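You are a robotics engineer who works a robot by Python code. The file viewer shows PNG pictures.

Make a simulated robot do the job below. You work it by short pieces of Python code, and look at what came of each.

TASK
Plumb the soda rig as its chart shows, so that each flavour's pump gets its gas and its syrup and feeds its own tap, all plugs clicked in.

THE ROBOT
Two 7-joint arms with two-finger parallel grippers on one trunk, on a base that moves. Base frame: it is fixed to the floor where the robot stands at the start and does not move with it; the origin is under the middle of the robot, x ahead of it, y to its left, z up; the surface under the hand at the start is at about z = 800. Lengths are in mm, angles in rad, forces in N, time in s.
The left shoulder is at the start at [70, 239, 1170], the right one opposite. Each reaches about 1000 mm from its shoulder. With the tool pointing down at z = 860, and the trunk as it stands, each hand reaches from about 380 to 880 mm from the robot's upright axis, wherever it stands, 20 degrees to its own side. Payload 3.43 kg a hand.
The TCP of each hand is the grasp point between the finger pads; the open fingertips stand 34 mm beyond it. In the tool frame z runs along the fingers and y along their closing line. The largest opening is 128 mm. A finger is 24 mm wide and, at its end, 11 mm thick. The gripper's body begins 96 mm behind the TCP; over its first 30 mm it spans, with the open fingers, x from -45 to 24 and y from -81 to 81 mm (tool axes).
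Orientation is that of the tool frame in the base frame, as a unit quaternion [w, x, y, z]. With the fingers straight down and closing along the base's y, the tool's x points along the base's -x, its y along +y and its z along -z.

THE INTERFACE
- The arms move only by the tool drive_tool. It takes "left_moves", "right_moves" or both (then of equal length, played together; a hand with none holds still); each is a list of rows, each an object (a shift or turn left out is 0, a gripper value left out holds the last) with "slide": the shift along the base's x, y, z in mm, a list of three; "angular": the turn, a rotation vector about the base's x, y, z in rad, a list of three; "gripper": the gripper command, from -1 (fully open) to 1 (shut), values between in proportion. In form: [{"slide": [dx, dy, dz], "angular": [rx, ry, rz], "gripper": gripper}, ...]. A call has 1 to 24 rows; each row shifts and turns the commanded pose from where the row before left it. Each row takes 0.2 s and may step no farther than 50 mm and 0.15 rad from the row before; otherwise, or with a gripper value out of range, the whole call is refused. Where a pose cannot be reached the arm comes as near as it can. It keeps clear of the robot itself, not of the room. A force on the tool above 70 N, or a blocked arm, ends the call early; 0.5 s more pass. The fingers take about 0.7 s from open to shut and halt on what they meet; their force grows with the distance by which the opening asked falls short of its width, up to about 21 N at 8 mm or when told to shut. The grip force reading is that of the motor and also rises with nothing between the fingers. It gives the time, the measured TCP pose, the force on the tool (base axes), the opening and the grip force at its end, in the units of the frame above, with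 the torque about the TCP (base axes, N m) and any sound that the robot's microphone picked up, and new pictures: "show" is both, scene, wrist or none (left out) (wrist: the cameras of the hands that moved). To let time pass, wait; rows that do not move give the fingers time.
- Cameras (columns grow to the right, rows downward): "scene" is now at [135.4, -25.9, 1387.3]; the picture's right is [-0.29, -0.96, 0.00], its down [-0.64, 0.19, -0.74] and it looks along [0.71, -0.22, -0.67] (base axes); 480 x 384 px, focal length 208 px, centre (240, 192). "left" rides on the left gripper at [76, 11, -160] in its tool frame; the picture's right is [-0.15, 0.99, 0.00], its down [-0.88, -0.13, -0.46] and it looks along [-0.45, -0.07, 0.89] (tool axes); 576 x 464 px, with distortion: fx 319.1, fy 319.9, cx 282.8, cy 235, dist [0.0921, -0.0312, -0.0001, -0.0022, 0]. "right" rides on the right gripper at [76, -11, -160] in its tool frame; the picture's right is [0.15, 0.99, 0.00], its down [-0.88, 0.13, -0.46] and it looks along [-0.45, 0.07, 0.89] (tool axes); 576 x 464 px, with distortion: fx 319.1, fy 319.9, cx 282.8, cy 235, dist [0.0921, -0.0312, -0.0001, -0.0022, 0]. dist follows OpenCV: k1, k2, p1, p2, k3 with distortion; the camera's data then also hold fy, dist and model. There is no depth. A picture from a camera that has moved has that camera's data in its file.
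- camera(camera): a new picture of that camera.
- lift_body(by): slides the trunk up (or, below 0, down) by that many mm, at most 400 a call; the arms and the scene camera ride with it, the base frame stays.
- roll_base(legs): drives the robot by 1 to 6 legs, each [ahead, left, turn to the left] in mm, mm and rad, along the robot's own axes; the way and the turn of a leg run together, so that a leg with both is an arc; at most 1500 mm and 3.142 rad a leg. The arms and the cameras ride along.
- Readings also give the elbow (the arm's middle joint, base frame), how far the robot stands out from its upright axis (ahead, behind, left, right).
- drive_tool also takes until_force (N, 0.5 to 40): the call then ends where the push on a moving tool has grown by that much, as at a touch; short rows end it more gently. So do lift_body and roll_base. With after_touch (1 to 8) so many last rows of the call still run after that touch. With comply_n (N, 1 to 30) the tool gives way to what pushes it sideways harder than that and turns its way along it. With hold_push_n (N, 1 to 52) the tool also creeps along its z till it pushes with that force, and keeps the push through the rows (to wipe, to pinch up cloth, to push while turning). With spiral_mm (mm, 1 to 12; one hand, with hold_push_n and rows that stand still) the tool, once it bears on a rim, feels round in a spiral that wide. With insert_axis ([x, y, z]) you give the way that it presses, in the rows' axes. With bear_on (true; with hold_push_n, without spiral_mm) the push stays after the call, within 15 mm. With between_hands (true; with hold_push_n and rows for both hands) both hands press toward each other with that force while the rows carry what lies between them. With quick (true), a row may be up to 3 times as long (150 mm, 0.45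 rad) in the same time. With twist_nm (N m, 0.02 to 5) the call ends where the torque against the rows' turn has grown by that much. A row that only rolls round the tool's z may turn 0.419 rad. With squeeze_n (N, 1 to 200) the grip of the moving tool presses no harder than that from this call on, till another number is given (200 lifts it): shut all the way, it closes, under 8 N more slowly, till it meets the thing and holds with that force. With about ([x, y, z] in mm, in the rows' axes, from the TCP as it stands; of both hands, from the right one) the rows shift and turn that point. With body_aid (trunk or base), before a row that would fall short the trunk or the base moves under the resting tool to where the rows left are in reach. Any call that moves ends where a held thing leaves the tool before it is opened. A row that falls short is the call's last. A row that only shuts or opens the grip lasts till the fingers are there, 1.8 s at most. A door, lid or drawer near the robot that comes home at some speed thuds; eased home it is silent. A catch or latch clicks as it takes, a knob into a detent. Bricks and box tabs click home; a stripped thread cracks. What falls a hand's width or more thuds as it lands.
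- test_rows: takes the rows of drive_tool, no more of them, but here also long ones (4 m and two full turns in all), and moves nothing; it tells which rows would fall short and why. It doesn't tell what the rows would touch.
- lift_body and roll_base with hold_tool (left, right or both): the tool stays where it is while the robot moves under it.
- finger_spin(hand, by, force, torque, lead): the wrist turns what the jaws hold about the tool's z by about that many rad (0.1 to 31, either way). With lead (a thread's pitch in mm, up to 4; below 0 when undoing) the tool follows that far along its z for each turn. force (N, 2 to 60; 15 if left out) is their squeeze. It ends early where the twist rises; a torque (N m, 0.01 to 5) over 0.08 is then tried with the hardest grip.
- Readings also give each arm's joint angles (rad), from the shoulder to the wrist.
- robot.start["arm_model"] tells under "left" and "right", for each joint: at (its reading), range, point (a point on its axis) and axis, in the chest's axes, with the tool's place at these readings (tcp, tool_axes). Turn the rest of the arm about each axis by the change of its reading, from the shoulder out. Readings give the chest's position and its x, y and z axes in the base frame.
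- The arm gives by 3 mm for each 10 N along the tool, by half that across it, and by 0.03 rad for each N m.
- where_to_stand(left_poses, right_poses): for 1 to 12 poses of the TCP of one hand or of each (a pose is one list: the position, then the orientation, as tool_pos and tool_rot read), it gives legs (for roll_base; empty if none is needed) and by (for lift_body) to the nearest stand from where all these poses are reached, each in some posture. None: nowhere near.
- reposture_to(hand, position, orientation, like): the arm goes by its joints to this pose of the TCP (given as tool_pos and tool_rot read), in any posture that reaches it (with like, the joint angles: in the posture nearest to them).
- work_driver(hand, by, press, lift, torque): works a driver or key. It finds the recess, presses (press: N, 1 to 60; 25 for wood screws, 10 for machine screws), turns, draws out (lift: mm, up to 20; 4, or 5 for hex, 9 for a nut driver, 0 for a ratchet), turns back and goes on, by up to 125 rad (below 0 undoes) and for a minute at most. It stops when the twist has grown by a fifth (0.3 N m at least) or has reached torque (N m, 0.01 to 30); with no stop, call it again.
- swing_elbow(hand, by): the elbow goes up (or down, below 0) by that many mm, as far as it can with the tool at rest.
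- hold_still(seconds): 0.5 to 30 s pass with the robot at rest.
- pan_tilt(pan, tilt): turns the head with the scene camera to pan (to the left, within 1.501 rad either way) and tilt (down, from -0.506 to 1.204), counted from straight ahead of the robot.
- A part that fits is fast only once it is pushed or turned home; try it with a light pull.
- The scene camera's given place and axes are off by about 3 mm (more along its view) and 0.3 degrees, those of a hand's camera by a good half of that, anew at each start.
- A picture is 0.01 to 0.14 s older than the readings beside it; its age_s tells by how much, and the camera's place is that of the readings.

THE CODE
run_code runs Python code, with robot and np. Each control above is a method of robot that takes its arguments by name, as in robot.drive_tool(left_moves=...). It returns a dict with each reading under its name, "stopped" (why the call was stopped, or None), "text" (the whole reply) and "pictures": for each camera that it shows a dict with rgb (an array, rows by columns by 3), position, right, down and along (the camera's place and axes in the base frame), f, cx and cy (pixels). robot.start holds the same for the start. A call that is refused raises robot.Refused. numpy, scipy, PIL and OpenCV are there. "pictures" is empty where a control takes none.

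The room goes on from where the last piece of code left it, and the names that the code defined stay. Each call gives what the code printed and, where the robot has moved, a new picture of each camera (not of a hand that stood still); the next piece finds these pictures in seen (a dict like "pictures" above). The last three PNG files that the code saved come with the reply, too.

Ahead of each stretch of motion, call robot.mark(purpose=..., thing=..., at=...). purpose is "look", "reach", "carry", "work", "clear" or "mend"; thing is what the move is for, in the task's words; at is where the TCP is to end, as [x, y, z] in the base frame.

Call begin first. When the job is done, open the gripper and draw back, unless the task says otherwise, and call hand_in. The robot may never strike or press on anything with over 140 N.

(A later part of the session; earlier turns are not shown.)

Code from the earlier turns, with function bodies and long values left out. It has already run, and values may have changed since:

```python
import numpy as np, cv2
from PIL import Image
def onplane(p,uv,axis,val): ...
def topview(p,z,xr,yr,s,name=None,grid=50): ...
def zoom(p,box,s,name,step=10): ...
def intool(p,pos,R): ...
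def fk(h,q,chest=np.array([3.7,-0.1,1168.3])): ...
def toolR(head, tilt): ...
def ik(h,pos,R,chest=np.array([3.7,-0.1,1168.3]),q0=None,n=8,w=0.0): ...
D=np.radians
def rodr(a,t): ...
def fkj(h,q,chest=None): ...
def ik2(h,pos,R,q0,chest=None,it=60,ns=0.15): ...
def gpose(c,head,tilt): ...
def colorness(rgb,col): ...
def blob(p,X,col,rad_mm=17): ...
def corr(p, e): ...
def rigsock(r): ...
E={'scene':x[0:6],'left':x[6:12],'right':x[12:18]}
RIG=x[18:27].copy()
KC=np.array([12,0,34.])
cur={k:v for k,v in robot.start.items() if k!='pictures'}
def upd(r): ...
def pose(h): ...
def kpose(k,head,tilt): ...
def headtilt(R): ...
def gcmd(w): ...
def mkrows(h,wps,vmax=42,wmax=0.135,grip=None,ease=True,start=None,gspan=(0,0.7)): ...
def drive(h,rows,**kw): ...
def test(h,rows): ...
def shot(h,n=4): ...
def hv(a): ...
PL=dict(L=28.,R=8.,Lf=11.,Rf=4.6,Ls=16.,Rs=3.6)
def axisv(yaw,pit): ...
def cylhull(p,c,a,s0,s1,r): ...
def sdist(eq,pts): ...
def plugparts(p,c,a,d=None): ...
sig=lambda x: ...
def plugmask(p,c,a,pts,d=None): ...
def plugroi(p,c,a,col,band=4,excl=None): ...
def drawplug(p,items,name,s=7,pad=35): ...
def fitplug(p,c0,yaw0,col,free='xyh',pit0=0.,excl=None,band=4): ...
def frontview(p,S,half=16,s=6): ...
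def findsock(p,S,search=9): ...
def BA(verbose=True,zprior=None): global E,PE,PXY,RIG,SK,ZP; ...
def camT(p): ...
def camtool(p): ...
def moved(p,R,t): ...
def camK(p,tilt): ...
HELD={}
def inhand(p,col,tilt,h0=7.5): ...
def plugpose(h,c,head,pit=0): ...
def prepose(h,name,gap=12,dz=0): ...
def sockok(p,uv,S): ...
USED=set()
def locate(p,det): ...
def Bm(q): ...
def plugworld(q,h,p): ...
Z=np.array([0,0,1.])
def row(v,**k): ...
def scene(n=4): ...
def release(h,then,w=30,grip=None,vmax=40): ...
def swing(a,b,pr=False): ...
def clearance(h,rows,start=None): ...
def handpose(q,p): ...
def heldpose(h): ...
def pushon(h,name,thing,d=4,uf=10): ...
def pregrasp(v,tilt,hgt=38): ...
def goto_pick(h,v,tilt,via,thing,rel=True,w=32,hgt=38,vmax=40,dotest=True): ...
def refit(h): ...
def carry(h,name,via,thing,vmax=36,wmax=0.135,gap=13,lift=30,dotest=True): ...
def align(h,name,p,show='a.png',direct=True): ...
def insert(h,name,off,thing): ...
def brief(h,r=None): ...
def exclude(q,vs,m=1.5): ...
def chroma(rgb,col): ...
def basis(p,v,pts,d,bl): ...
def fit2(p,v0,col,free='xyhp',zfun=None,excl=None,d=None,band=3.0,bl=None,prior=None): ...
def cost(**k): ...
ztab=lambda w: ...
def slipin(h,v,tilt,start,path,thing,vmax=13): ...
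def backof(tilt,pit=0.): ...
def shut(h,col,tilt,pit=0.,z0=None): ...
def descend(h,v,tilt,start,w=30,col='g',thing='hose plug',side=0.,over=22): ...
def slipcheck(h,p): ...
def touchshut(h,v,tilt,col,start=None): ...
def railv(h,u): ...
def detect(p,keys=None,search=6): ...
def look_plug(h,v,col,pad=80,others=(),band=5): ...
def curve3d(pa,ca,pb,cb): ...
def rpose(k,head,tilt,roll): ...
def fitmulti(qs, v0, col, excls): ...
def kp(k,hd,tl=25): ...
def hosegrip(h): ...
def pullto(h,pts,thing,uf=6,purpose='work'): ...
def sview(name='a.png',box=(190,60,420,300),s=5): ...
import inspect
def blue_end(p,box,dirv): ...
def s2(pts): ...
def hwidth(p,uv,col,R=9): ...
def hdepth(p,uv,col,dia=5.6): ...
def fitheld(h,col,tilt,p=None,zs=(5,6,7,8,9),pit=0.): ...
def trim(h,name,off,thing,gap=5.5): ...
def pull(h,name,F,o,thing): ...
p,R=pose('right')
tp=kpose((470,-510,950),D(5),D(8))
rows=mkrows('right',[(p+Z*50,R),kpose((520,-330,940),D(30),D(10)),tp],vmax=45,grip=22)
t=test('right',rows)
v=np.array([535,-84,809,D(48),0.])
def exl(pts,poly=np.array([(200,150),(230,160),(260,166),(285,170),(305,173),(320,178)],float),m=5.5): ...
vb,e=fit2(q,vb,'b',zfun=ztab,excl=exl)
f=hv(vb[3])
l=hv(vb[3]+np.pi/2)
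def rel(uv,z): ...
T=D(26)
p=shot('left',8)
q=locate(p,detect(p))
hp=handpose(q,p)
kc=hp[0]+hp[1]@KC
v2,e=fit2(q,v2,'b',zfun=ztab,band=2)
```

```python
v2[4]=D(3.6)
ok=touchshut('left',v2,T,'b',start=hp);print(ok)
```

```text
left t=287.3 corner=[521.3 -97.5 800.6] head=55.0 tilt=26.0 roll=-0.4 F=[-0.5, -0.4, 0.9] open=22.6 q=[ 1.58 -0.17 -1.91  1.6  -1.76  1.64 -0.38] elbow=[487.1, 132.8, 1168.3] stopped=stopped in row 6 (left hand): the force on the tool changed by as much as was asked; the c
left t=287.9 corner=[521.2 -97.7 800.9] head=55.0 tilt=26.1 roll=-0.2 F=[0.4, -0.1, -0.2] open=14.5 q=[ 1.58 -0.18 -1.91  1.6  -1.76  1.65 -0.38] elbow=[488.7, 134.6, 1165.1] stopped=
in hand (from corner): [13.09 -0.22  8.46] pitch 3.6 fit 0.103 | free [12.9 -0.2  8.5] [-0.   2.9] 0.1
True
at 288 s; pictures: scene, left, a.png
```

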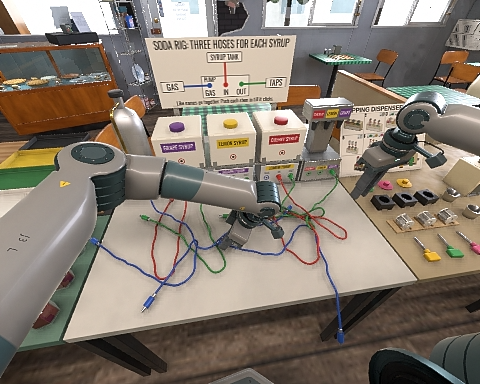

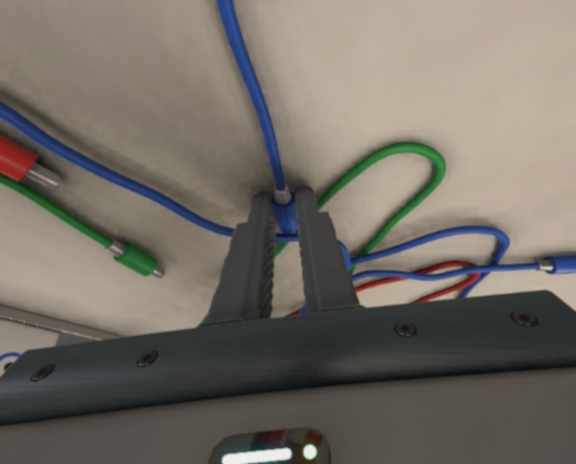

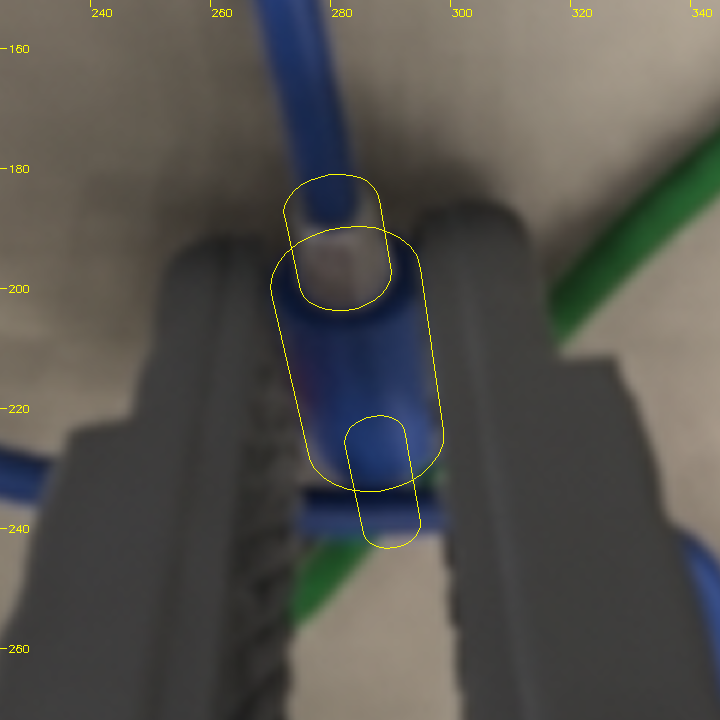

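```python
c,hd=heldpose('left');p,R=pose('left')
tp=(p+np.array([-58,-42,4]),R)
robot.mark(purpose='carry',thing='blue hose plug for grape gas',at=[float(x) for x in tp[0]])
drive('left',mkrows('left',[(p+np.array([-14,-18,2.5]),R),tp],vmax=20))
Sc=scene(4);topview(Sc,803,(230,900),(-700,420),1.1,'b.png');
```

```text
left t=289.6 corner=[ 464.4 -139.5  804.5] head=55.1 tilt=26.0 roll=-0.3 F=[-0.3, -0.1, -0.4] open=14.4 q=[ 1.56 -0.28 -1.89  1.62 -1.72  1.69 -0.26] elbow=[474.4, 86.4, 1161.5] stopped=
at 290 s; pictures: scene, left, b.png
```

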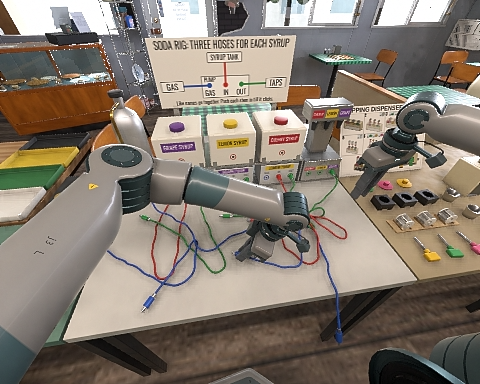

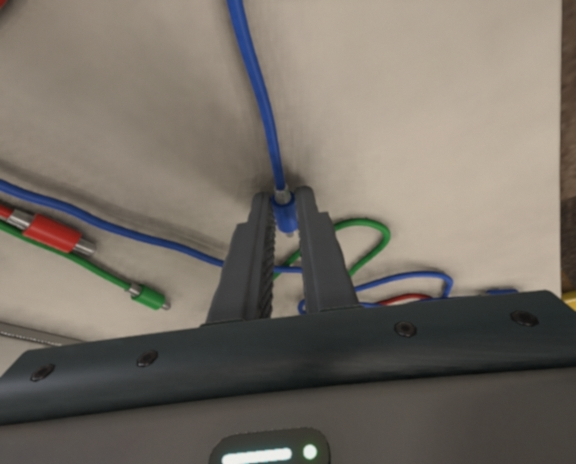

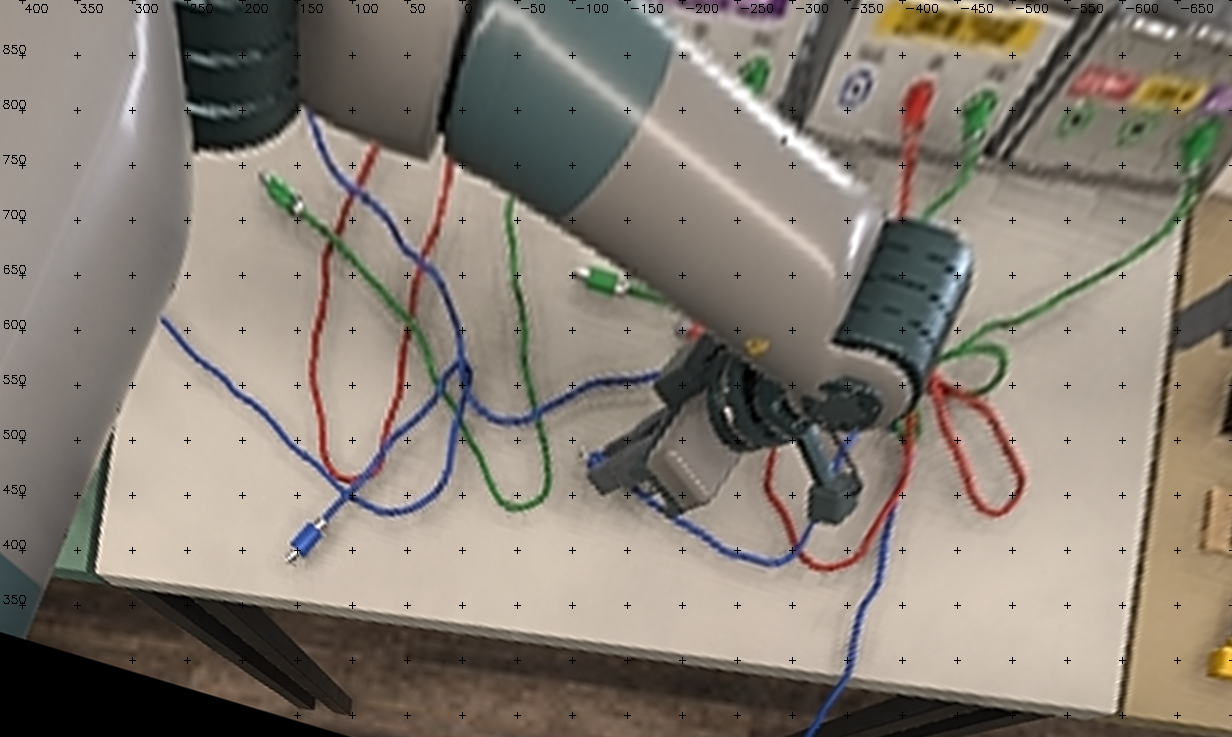

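```python
def plugpath(h,pts,thing,vmax=32,uf=None,purpose='carry',ease=True):
    wps=[plugpose(h,x[:3],D(x[3])) for x in pts]
    rows=mkrows(h,wps,vmax=vmax,ease=ease and uf is None);print(len(rows),'rows');clearance(h,rows);t=test(h,rows);assert 'every row is in reach' in t['text']
    robot.mark(purpose=purpose,thing=thing,at=[float(x) for x in wps[-1][0]])
    return drive(h,rows,**({'until_force':uf} if uf else {}))
r=plugpath('left',[(468,-90,855,65),(462,40,895,82),(462,140,915,85)],'blue hose drawn out of the heap')
Sc=scene(4);topview(Sc,803,(230,900),(-700,420),1.1,'b.png');Image.fromarray(shot('right',2)['rgb']).save('a.png')
```

```text
11 rows
  body clear of rig face 253, of table 128
test: every row is in reach
left t=292.6 corner=[457.2 128.3 905. ] head=85.0 tilt=22.4 roll=-0.1 F=[-0.3, -1.3, -0.7] open=14.4 q=[ 1.77  0.37 -1.84  2.16 -1.49  1.7   0.09] elbow=[475.5, 365.5, 1245.1] stopped=
at 294 s; pictures: scene, left, b.png, a.png
```

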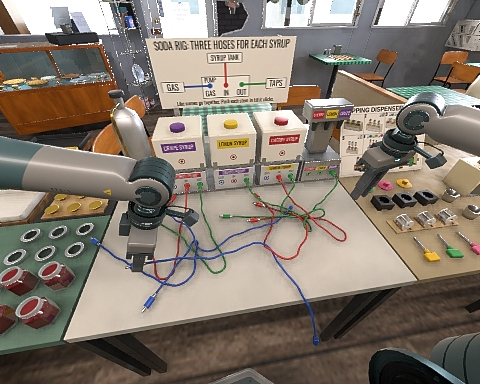

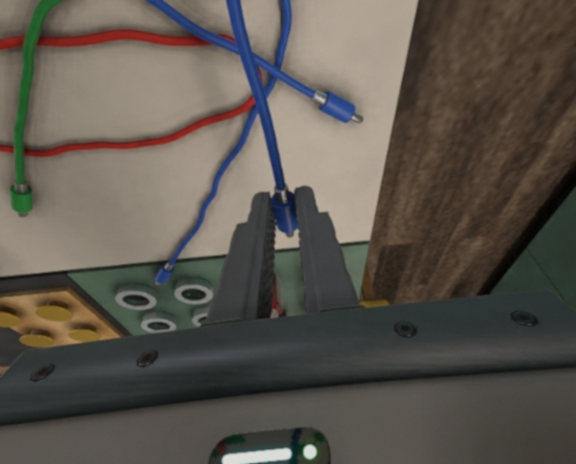

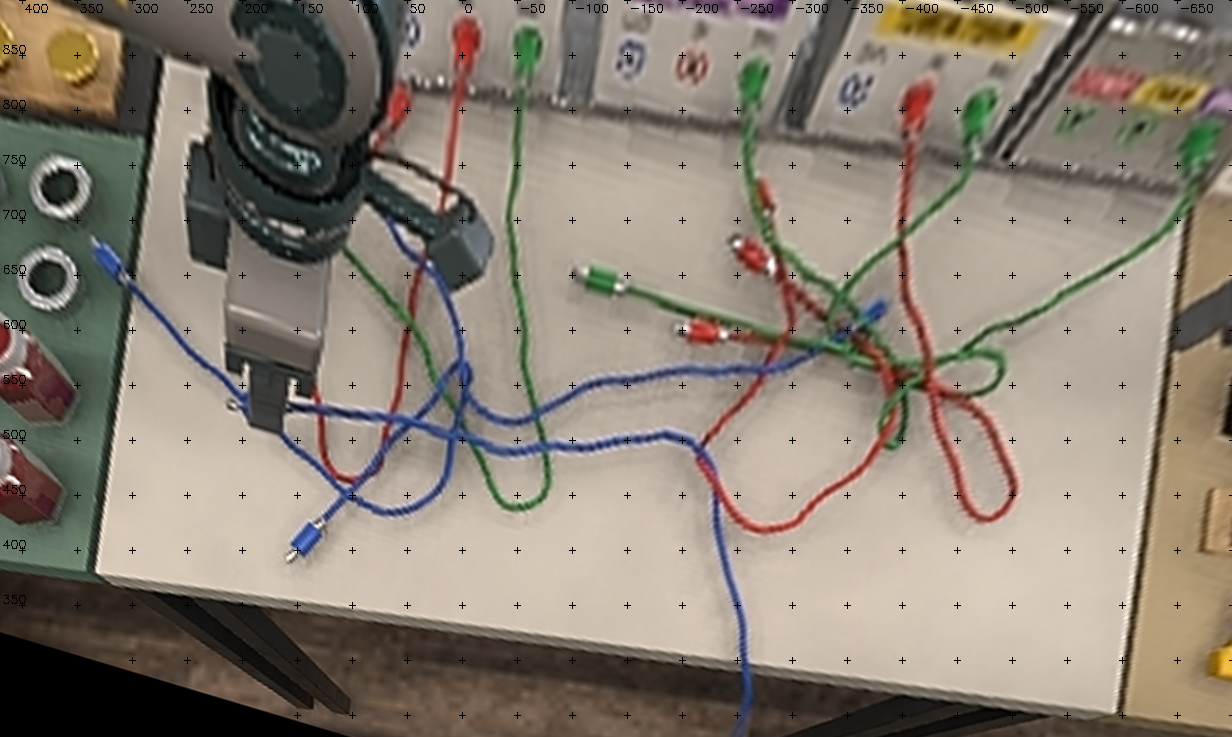

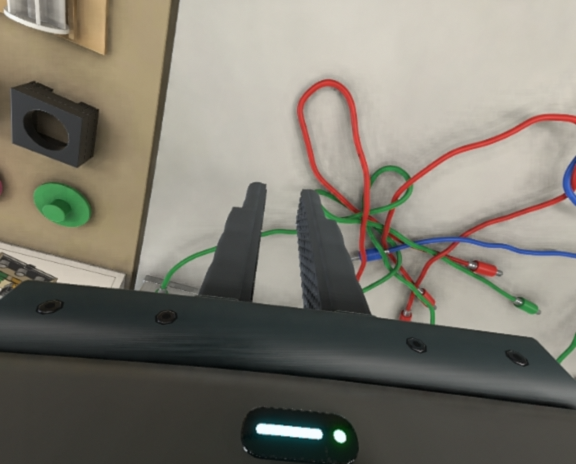

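```python
tp=kpose((428,-300,852),D(-56),D(8))
rows=mkrows('right',[kpose((445,-380,915),D(-30),D(8)),tp],vmax=40,grip=22);t=test('right',rows);assert 'every row is in reach' in t['text']
robot.mark(purpose='reach',thing='free red hose, middle of its loop',at=[float(x) for x in tp[0]])
drive('right',rows)
H7=shot('right',6);q7=corr(H7,E['right']);topview(q7,804,(360,620),(-440,-170),3.5,'a.png');
```

```text
test: every row is in reach
right t=298.3 corner=[ 429.2 -298.2  853.8] head=-56.1 tilt=8.3 roll=-0.1 F=[0.1, 0.8, -0.2] open=21.2 q=[ 1.49  1.06 -1.65  2.41  1.33 -1.6   2.34] elbow=[310.2, -597.3, 1149.7] stopped=
at 298 s; pictures: scene, right, a.png
```

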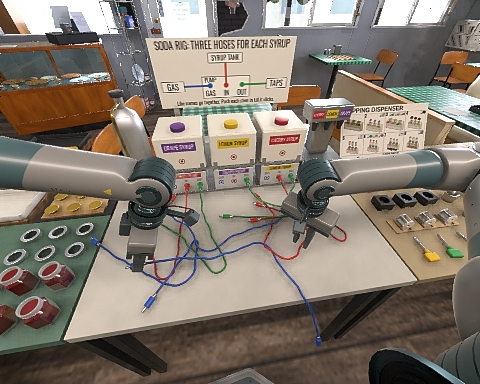

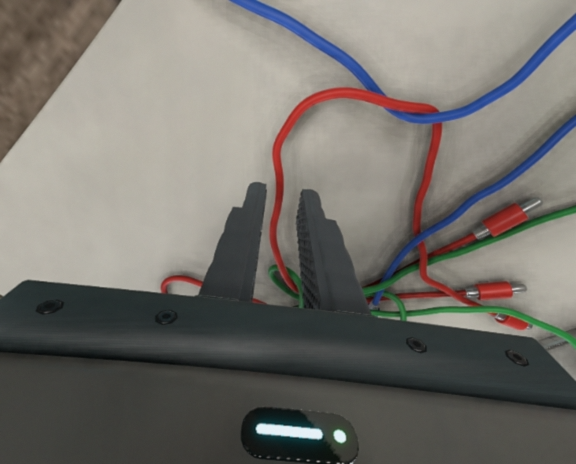

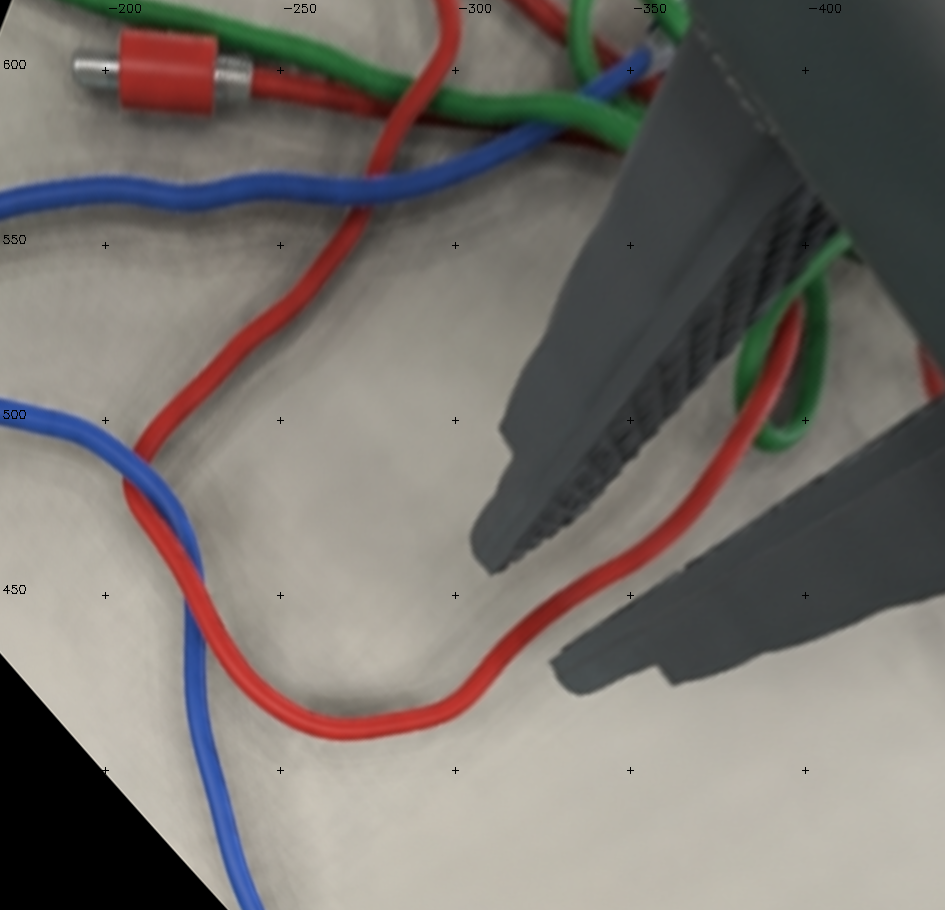

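```python
tp=kpose((425,-305.5,806),D(-46),D(8))
rows=mkrows('right',[(tp[0]+Z*22,tp[1]),tp],vmax=17,grip=22)
robot.mark(purpose='reach',thing='free red hose, middle of its loop',at=[float(x) for x in tp[0]-Z*5])
drive('right',rows);hosegrip('right')
if 4<cur['right_opening']<6.5:
    tp=kpose((428,-303,845),D(-46),D(8))
    robot.mark(purpose='work',thing='red loop held up off the blue hose',at=[float(x) for x in tp[0]])
    drive('right',mkrows('right',[tp],vmax=20))
    r=plugpath('left',[(465,260,955,85),(480,345,1000,80)],'blue hose drawn out of the heap',uf=6)
Sc=scene(4);topview(Sc,803,(230,900),(-700,420),1.1,'b.png');Image.fromarray(shot('right',2)['rgb']).save('a.png')
```

```text
right t=299.6 corner=[ 424.9 -307.8  805.7] head=-46.0 tilt=7.7 roll=0.0 F=[0.3, -0.4, -0.6] open=21.2 q=[ 1.4   1.09 -1.71  2.39  1.18 -1.51  2.15] elbow=[295.6, -604.8, 1132.5] stopped=
right t=301.9 corner=[ 424.3 -306.5  800.2] head=-46.0 tilt=7.8 roll=0.1 F=[-0.3, -0.2, 0.2] open=21.2 q=[ 1.38  1.08 -1.71  2.39  1.16 -1.5   2.15] elbow=[292.1, -602.1, 1126.6] stopped=
   extra {'a touch in row 5; it went on from row 6': ''}
  corner z 800.2
right t=302.5 corner=[ 422.9 -306.5  801. ] head=-46.0 tilt=7.8 roll=0.2 F=[-1.3, 0.6, -0.5] open=5.2 q=[ 1.38  1.08 -1.71  2.39  1.17 -1.5   2.15] elbow=[295.4, -603.0, 1130.0] stopped=
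  opening 5.2 force 20.9
right t=303.8 corner=[ 427.5 -302.5  845.3] head=-46.0 tilt=7.7 roll=0.1 F=[0.8, -0.1, -0.9] open=5.2 q=[ 1.46  1.09 -1.65  2.41  1.28 -1.56  2.14] elbow=[299.4, -604.9, 1149.2] stopped=
7 rows
  body clear of rig face 287, of table 229
test: every row is in reach
left t=313.5 corner=[477.1 331.2 990.9] head=79.9 tilt=22.1 roll=0.2 F=[-0.6, -0.4, -0.5] open=14.4 q=[ 1.96  0.91 -1.83  2.26 -1.53  1.81 -0.45] elbow=[340.4, 554.1, 1280.7] stopped=
at 315 s; pictures: scene, right, left, b.png, a.png
```

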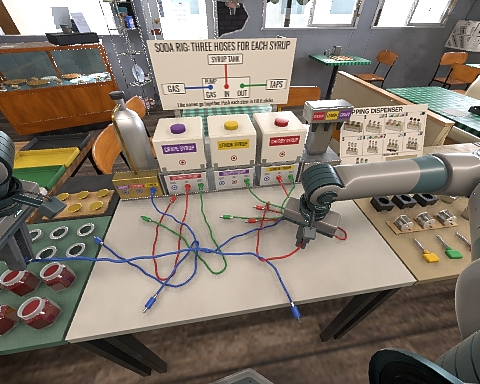

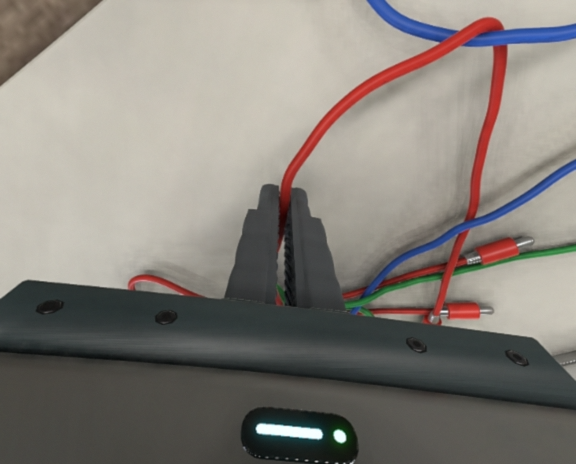

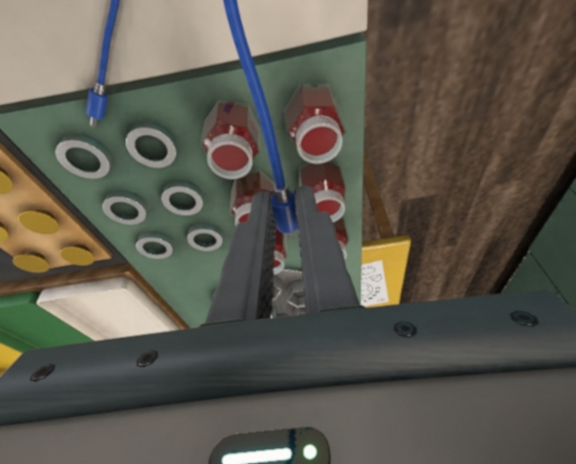

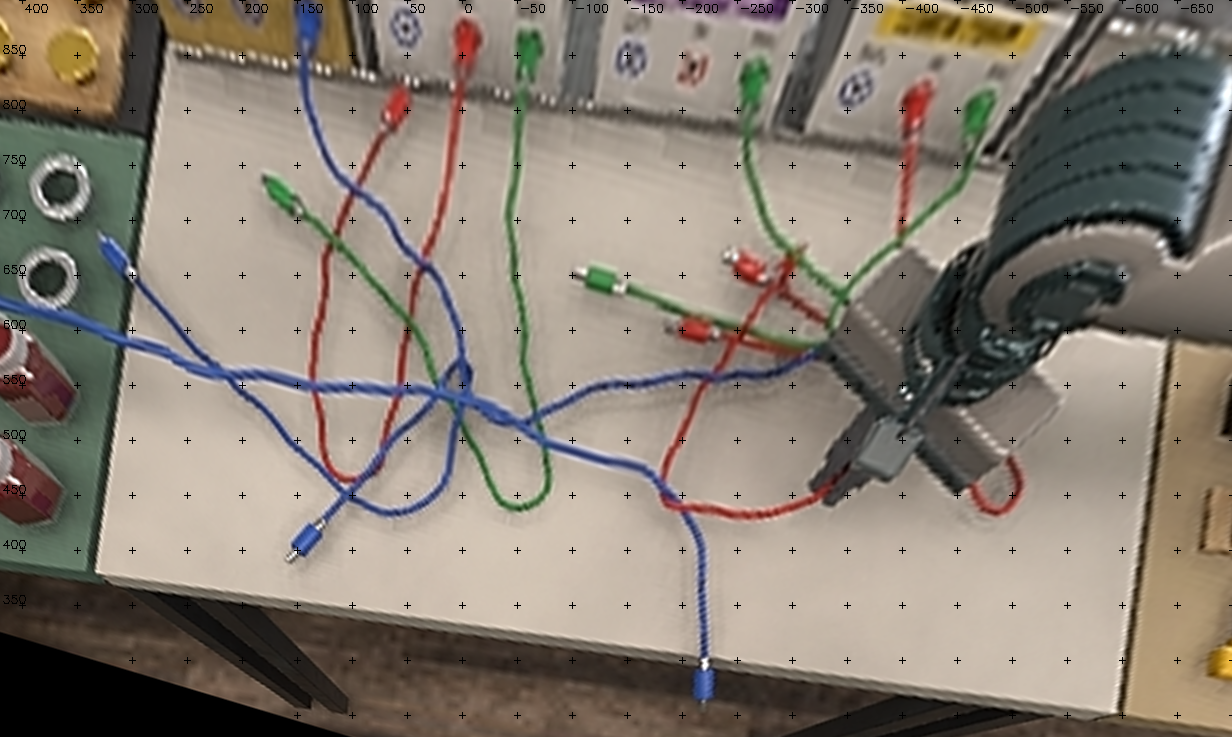

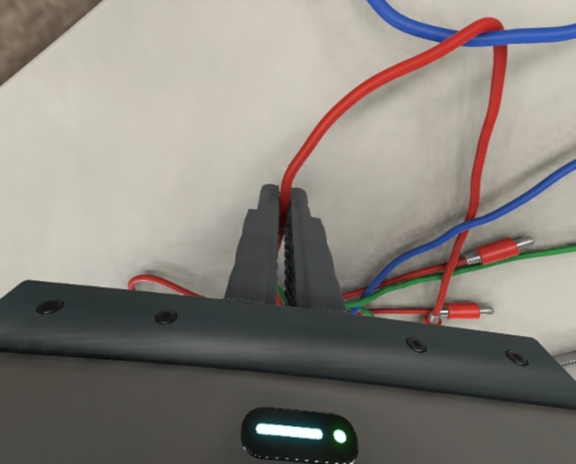

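```python
r=pullto('right',[(415,-380,848,-52,8),(405,-480,852,-58,8)],'red loop drawn off the blue hose',uf=5)
Sc=scene(4);topview(Sc,803,(230,900),(-700,420),1.1,'b.png');
```

```text
body clear of rig face 249, of table 173
test: every row is in reach
right t=325.1 corner=[ 405.9 -480.8  854.7] head=-57.9 tilt=8.6 roll=-0.1 F=[1.3, 2.1, -0.7] open=5.2 q=[ 1.42  1.52 -1.59  2.28  1.31 -1.48  1.8 ] elbow=[124.8, -663.9, 1166.6] stopped=
at 325 s; pictures: scene, right, b.png
```

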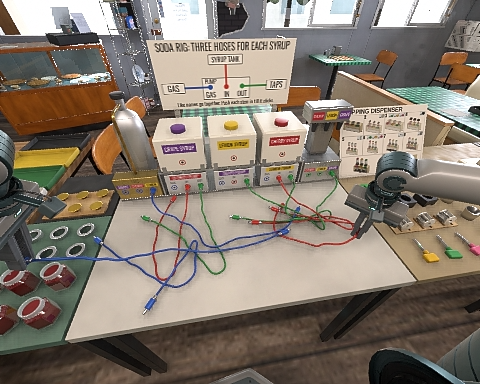

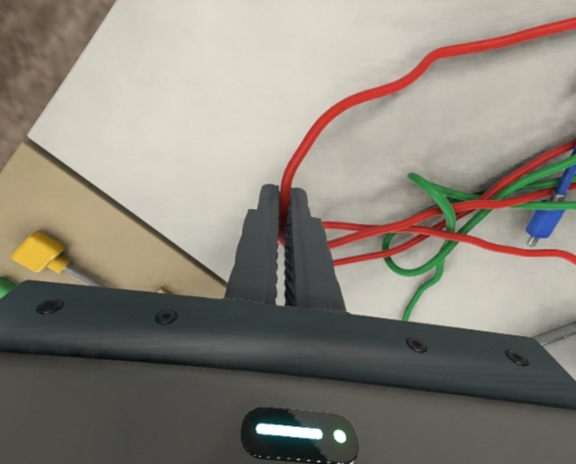

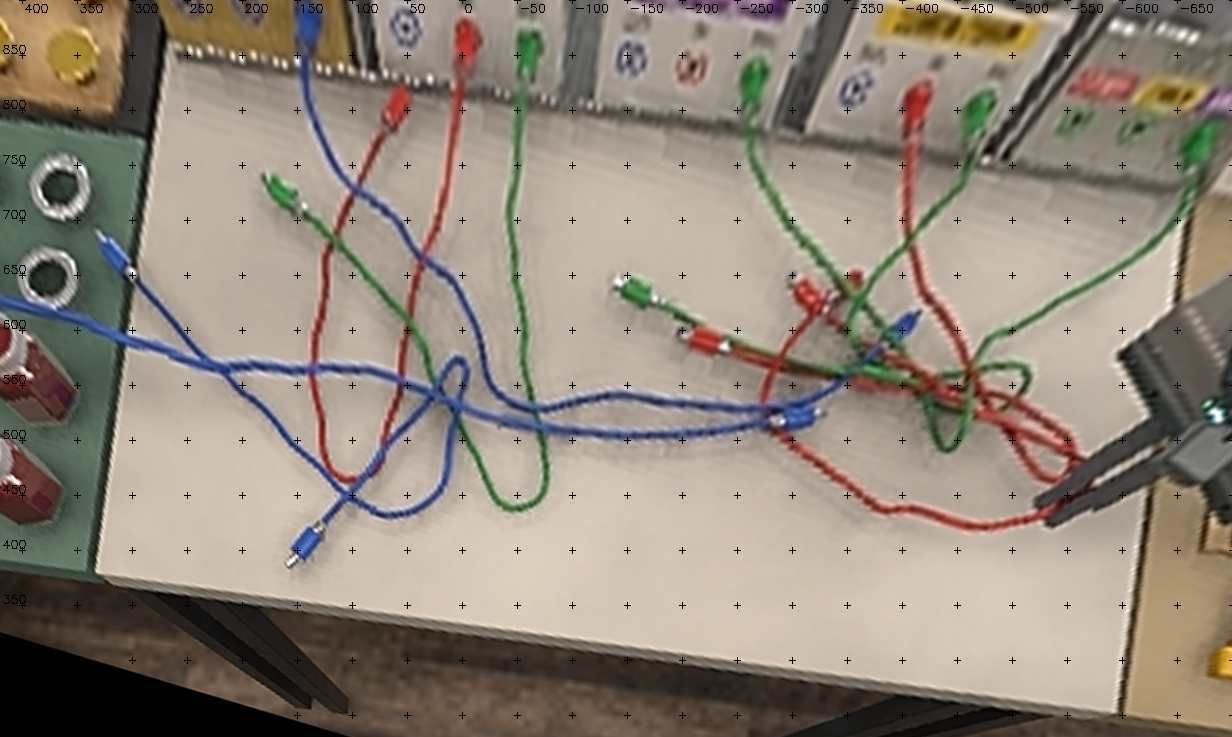

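```python
pA,off,det=None,None,None
h='left';tp=prepose(h,'gas_grape',13)
pts=[(420,420,1085,82),(520,400,1060,50),(650,310,960,15),(745,248,880,-3)]
wps=[plugpose(h,x[:3],D(x[3])) for x in pts]+[tp]
rows=mkrows(h,wps,vmax=30);print(len(rows));clearance(h,rows);t=test(h,rows)
Image.fromarray(shot('left',2)['rgb']).save('a.png')
# gas cylinder position from the scene picture
Sc=scene(4);zoom(Sc,(90,80,190,210),6,'b.png',10);print([onplane(Sc,u,2,z).round(0) for u,z in[((139,168),885),((139,168),900),((127,168),890),((152,166),890)]])
```

```text
23
  body clear of rig face 51, of table 157
test: every row is in reach
[array([939., 173., 885.]), array([915., 167., 900.]), array([945., 219., 890.]), array([931., 120., 890.])]
at 326 s; pictures: scene, a.png, b.png
```

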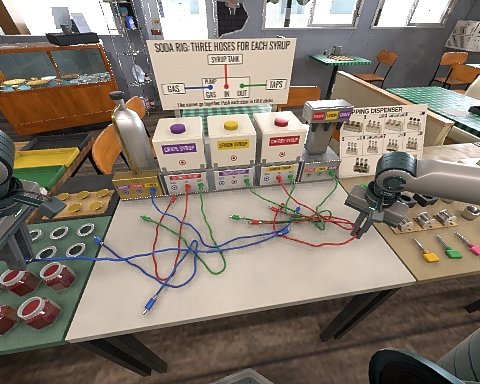

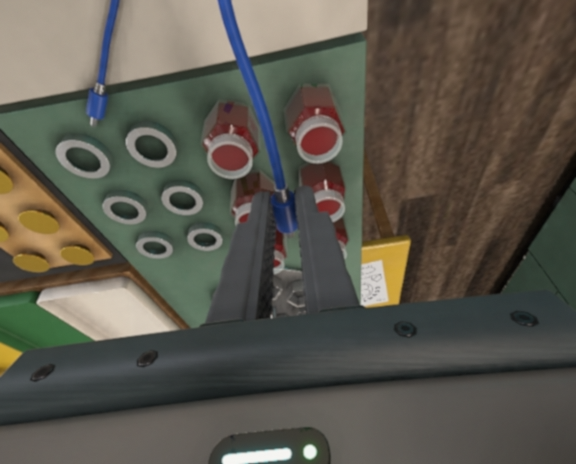

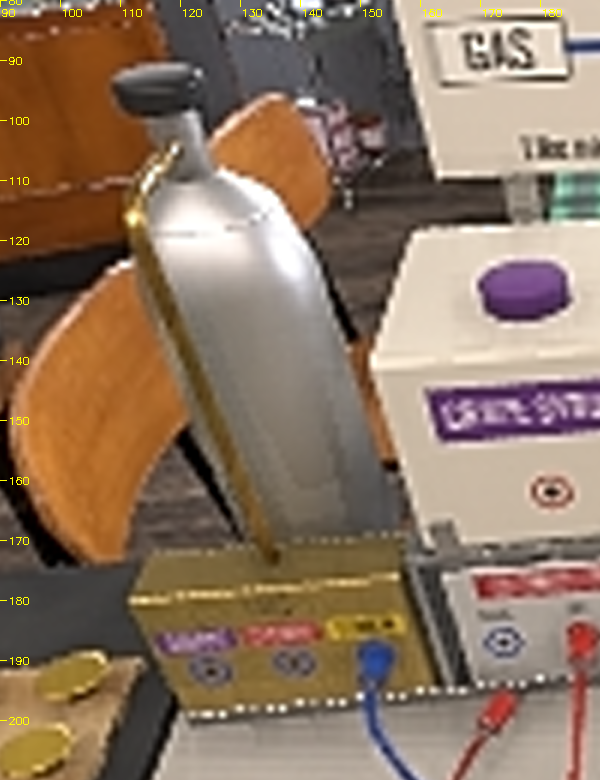

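```python
pA,off,det=carry('left','gas_grape',pts,'blue hose plug to the grape gas socket',vmax=30,lift=0)
Sc=scene(4);topview(Sc,803,(230,900),(-700,420),1.1,'b.png');
```

```text
23 rows
  body clear of rig face 51, of table 157
test: every row is in reach
left t=331.2 corner=[789.  236.8 843.3] head=-7.7 tilt=22.4 roll=-0.3 F=[-0.9, -0.6, -0.3] open=14.4 q=[ 1.66  0.6  -1.92  1.41 -1.73  0.98 -2.37] elbow=[440.9, 455.7, 1190.2] stopped=
  in hand now [12.  -0.   8.5] [0.5 2.1] was [12.9 -0.2  8.5] [-0.   2.9] fit 0.19
  sockets {'cherry_gas': [0.1, 0.1], 'gas_grape': [-0.1, -0.2]} shift [ 0.6 -1.1  1.4]
  gas_grape: gap 13.5, need left -1.4, up -0.8; plug yaw 0.3 pitch 0.1
at 331 s; pictures: scene, left, c.png, a.png, b.png
```

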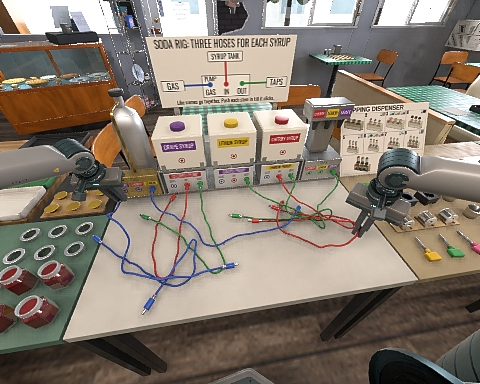

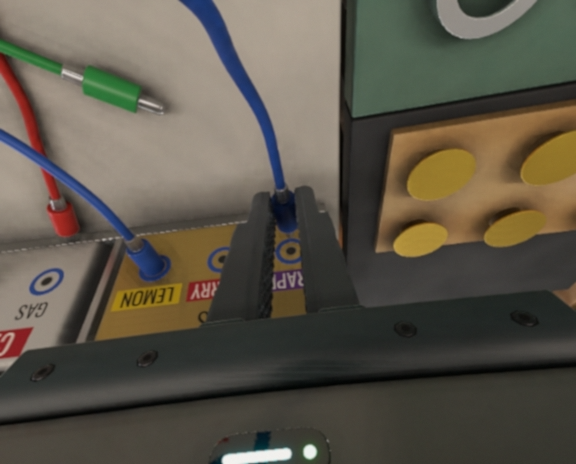

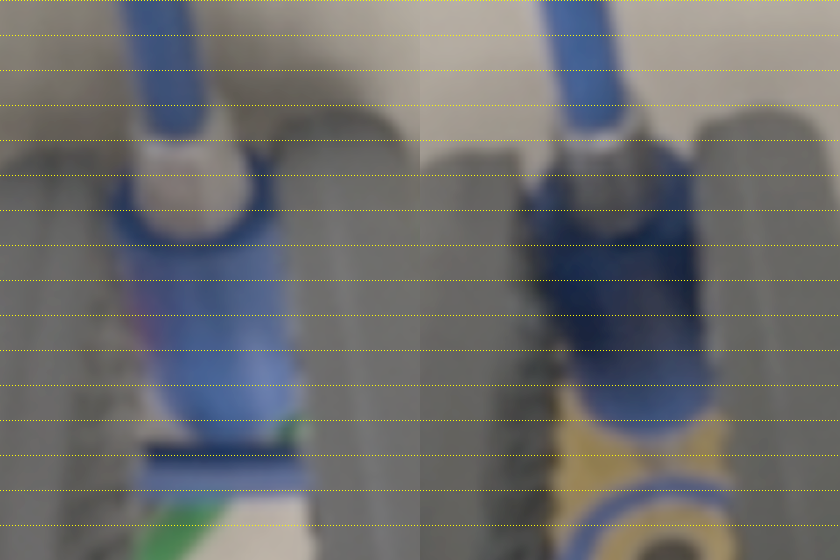

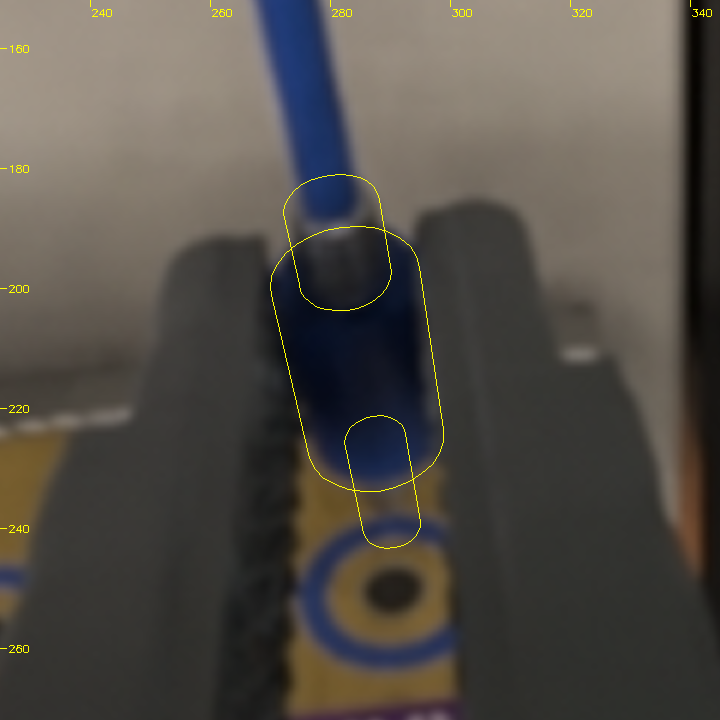

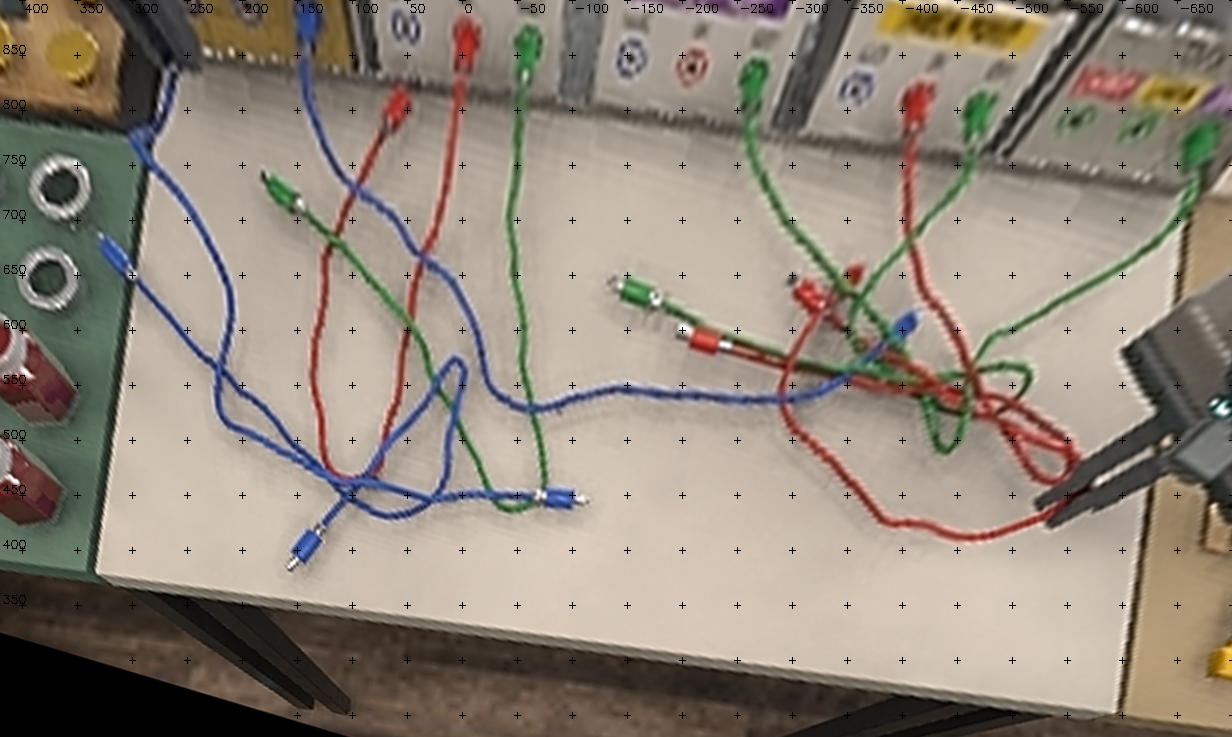

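```python
HELD['left']['v'][0]-=0.7;off[0]+=0.7
print(insert('left','gas_grape',off,'blue plug into the manifold GRAPE socket'),USED)
Sc=scene(4);topview(Sc,803,(230,900),(-700,420),1.1,'b.png');
```

```text
left t=333.7 corner=[802.2 235.  840.5] head=-7.6 tilt=21.6 roll=-0.2 F=[-5.9, 2.7, 1.7] open=14.4 q=[ 1.64  0.56 -1.9   1.32 -1.69  0.99 -2.44] elbow=[448.0, 443.7, 1186.2] stopped=stopped in row 9 (left hand): the force on the tool changed by as much as was asked; the c
  sockets {'cherry_gas': [0.1, 0.1], 'gas_grape': [-0.1, -0.0], 'gas_cherry': [-0.0, -0.1]} shift [0.1 0.1 1.5]
  gas_grape: gap -1.6, need left -1.8, up 1.4; plug yaw 0.3 pitch -0.8
  heard None push 6.2
NOT SEATED?
False {'cherry_in', 'cherry_out', 'lemon_out', 'lemon_in', 'grape_out', 'tap_grape', 'gas_lemon'}
at 334 s; pictures: scene, left, a.png, b.png
```

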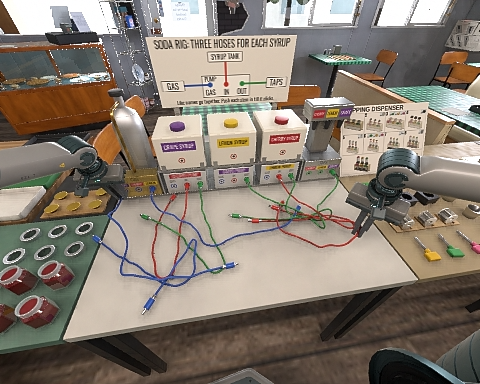

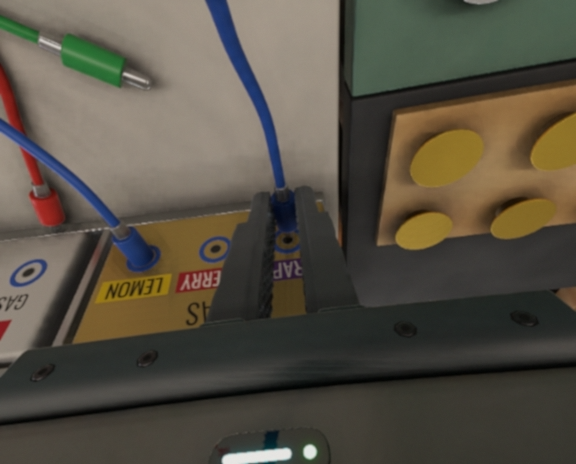

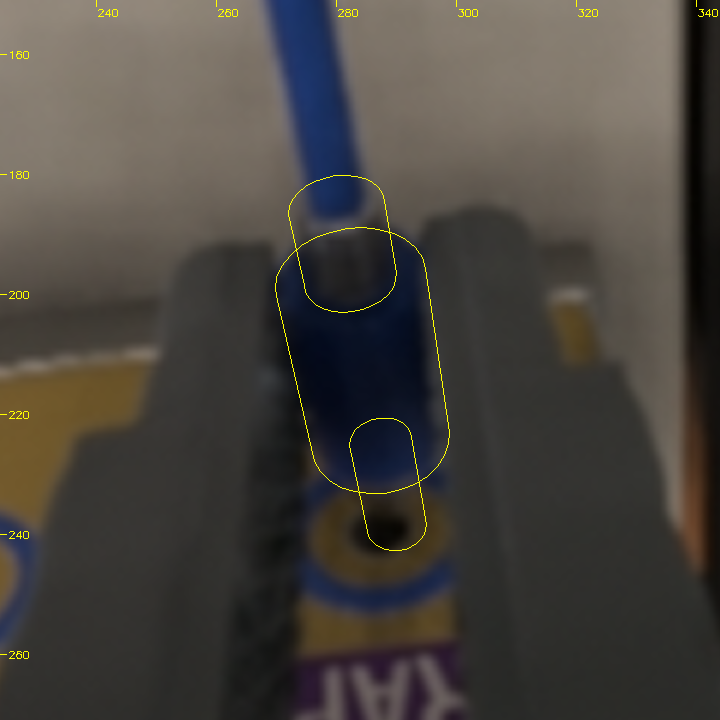

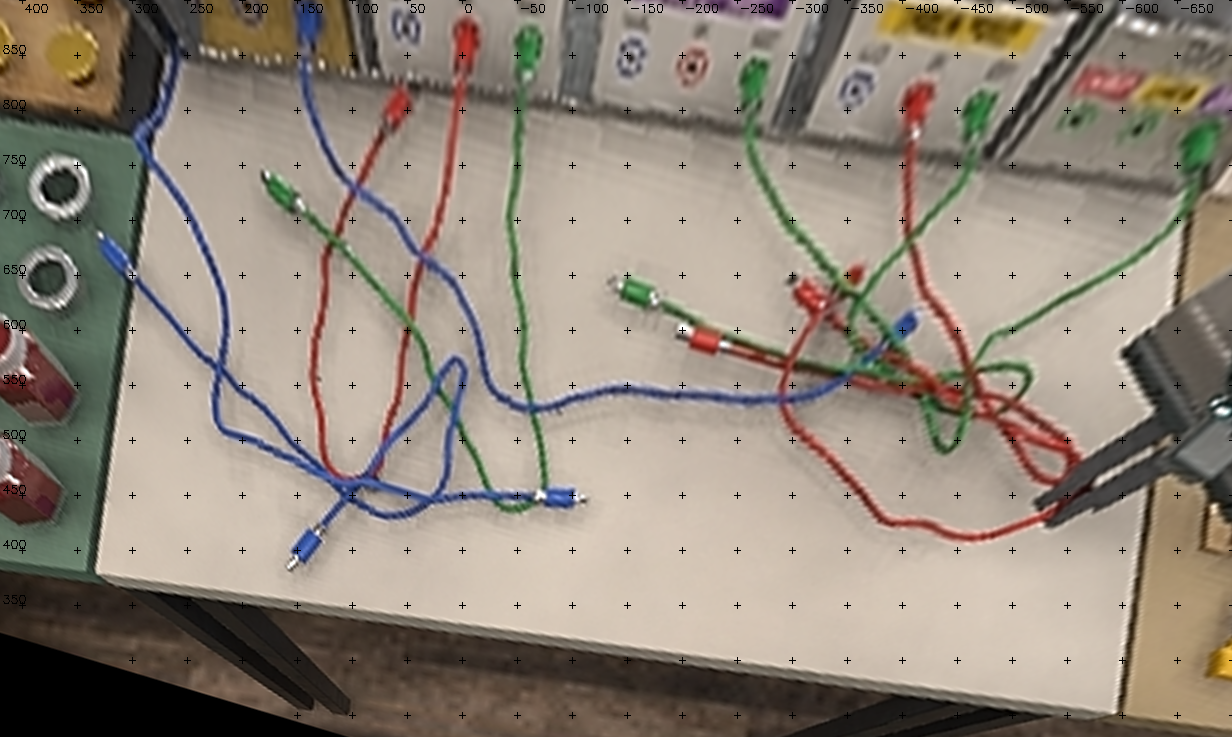

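```python
p=shot('left',10);g=lambda im:(255*(im/255.)**0.55).astype(np.uint8)
a=zoom(g(p['rgb']),(262,175,312,262),11,None,5);b=zoom(g(pA['rgb']),(262,175,312,262),11,None,5)
Image.fromarray(np.hstack([b,a])).save('a.png');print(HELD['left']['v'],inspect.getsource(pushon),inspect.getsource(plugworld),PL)
```

```text
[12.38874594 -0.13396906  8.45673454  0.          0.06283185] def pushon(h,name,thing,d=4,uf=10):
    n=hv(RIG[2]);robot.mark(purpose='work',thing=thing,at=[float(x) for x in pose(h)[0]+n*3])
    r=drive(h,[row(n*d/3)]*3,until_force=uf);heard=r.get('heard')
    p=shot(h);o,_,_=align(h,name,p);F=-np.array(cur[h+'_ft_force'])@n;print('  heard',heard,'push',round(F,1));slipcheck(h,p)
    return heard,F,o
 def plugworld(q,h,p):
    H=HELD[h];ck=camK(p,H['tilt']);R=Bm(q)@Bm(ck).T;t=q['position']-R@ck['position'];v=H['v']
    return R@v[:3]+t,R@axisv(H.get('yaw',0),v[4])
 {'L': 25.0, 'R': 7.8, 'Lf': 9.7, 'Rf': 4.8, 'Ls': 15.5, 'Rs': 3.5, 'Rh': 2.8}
at 334 s; pictures: a.png
```

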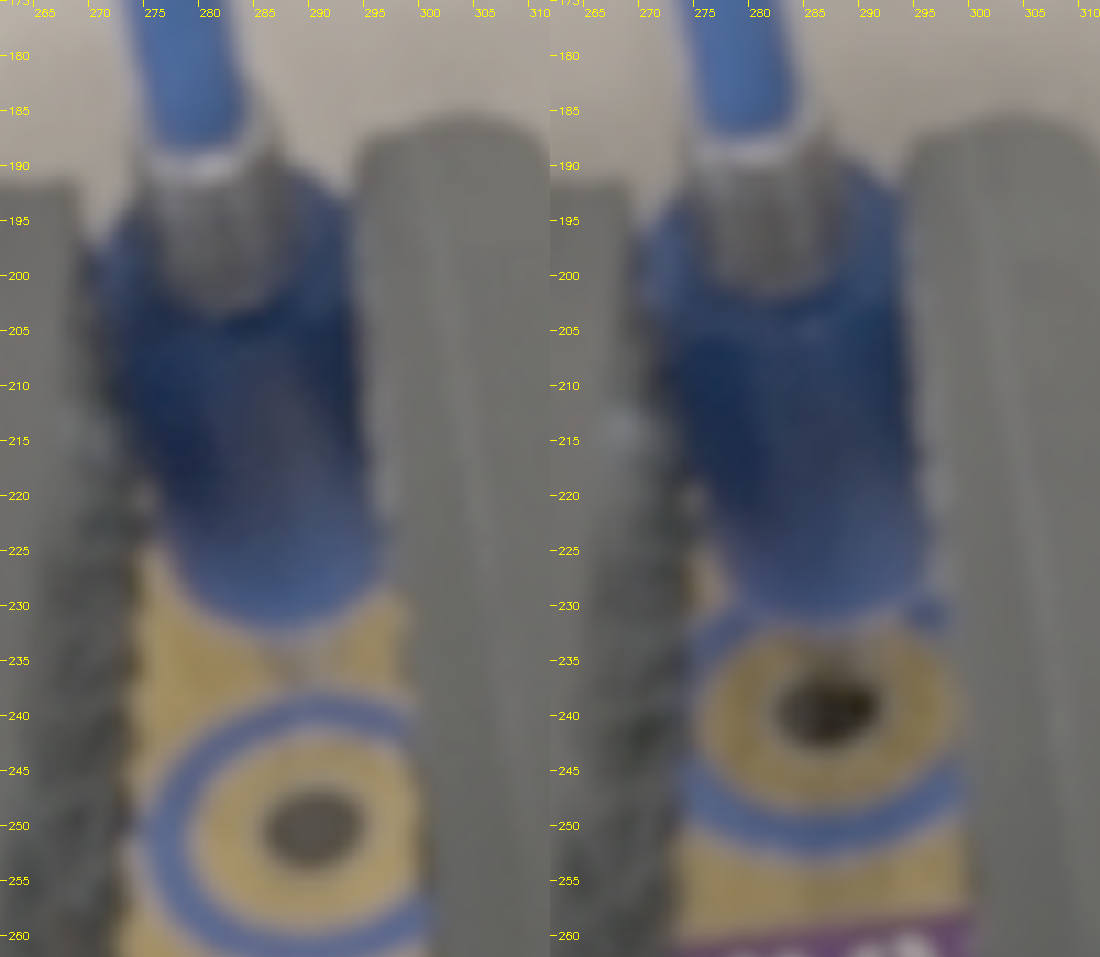

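```python
H=HELD['left'];ck=camK(p,H['tilt']);v,e=fit2(ck,[11.5,0,8.0,0,0],'b',free='xy',band=1.0);v,e=fit2(ck,v,'b',free='xy',band=1.0);print(v,e)
v[1]*=0.6;H['v']=v;H['pic']=p;H['v2']=v
o,det,a=align('left','gas_grape',p)
def retry(h,name,p,thing,gap=4.5):
    q=locate(p,detect(p));st=handpose(q,p);tp=prepose(h,name,gap);n=hv(RIG[2])
    rows=mkrows(h,[(st[0]-n*(gap+2),st[1]),tp],vmax=4,wmax=0.04,start=st,ease=False)
    robot.mark(purpose='mend',thing=thing,at=[float(x) for x in tp[0]]);drive(h,rows)
    p=shot(h);return align(h,name,p)[0]
off=retry('left','gas_grape',p,'blue plug lined up again with the manifold GRAPE socket')
```

```text
[11.38964574 -0.05314391  8.          0.          0.        ] 0.20283795444974634
  sockets {'cherry_gas': [0.1, 0.1], 'gas_grape': [-0.1, -0.0], 'gas_cherry': [-0.0, -0.1]} shift [0.1 0.1 1.5]
  gas_grape: gap -0.5, need left -1.9, up 3.6; plug yaw 0.3 pitch -4.4
  sockets {'cherry_gas': [0.1, 0.1], 'gas_grape': [-0.1, -0.0], 'gas_cherry': [-0.0, -0.1]} shift [0.1 0.1 1.5]
left t=335.7 corner=[802.  232.8 841.2] head=-7.9 tilt=26.9 roll=-0.1 F=[0.4, 0.1, -0.6] open=14.4 q=[ 1.64  0.61 -1.92  1.44 -1.82  0.92 -2.31] elbow=[439.3, 461.7, 1187.2] stopped=
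  sockets {'cherry_gas': [0.1, 0.2], 'gas_grape': [-0.1, -1.3], 'gas_cherry': [-0.0, 0.3]} shift [ 0.4 -0.9  1.1]
  gas_grape: gap 2.8, need left 0.3, up -0.8; plug yaw -0.0 pitch 0.9
at 336 s; pictures: scene, left, a.png
```

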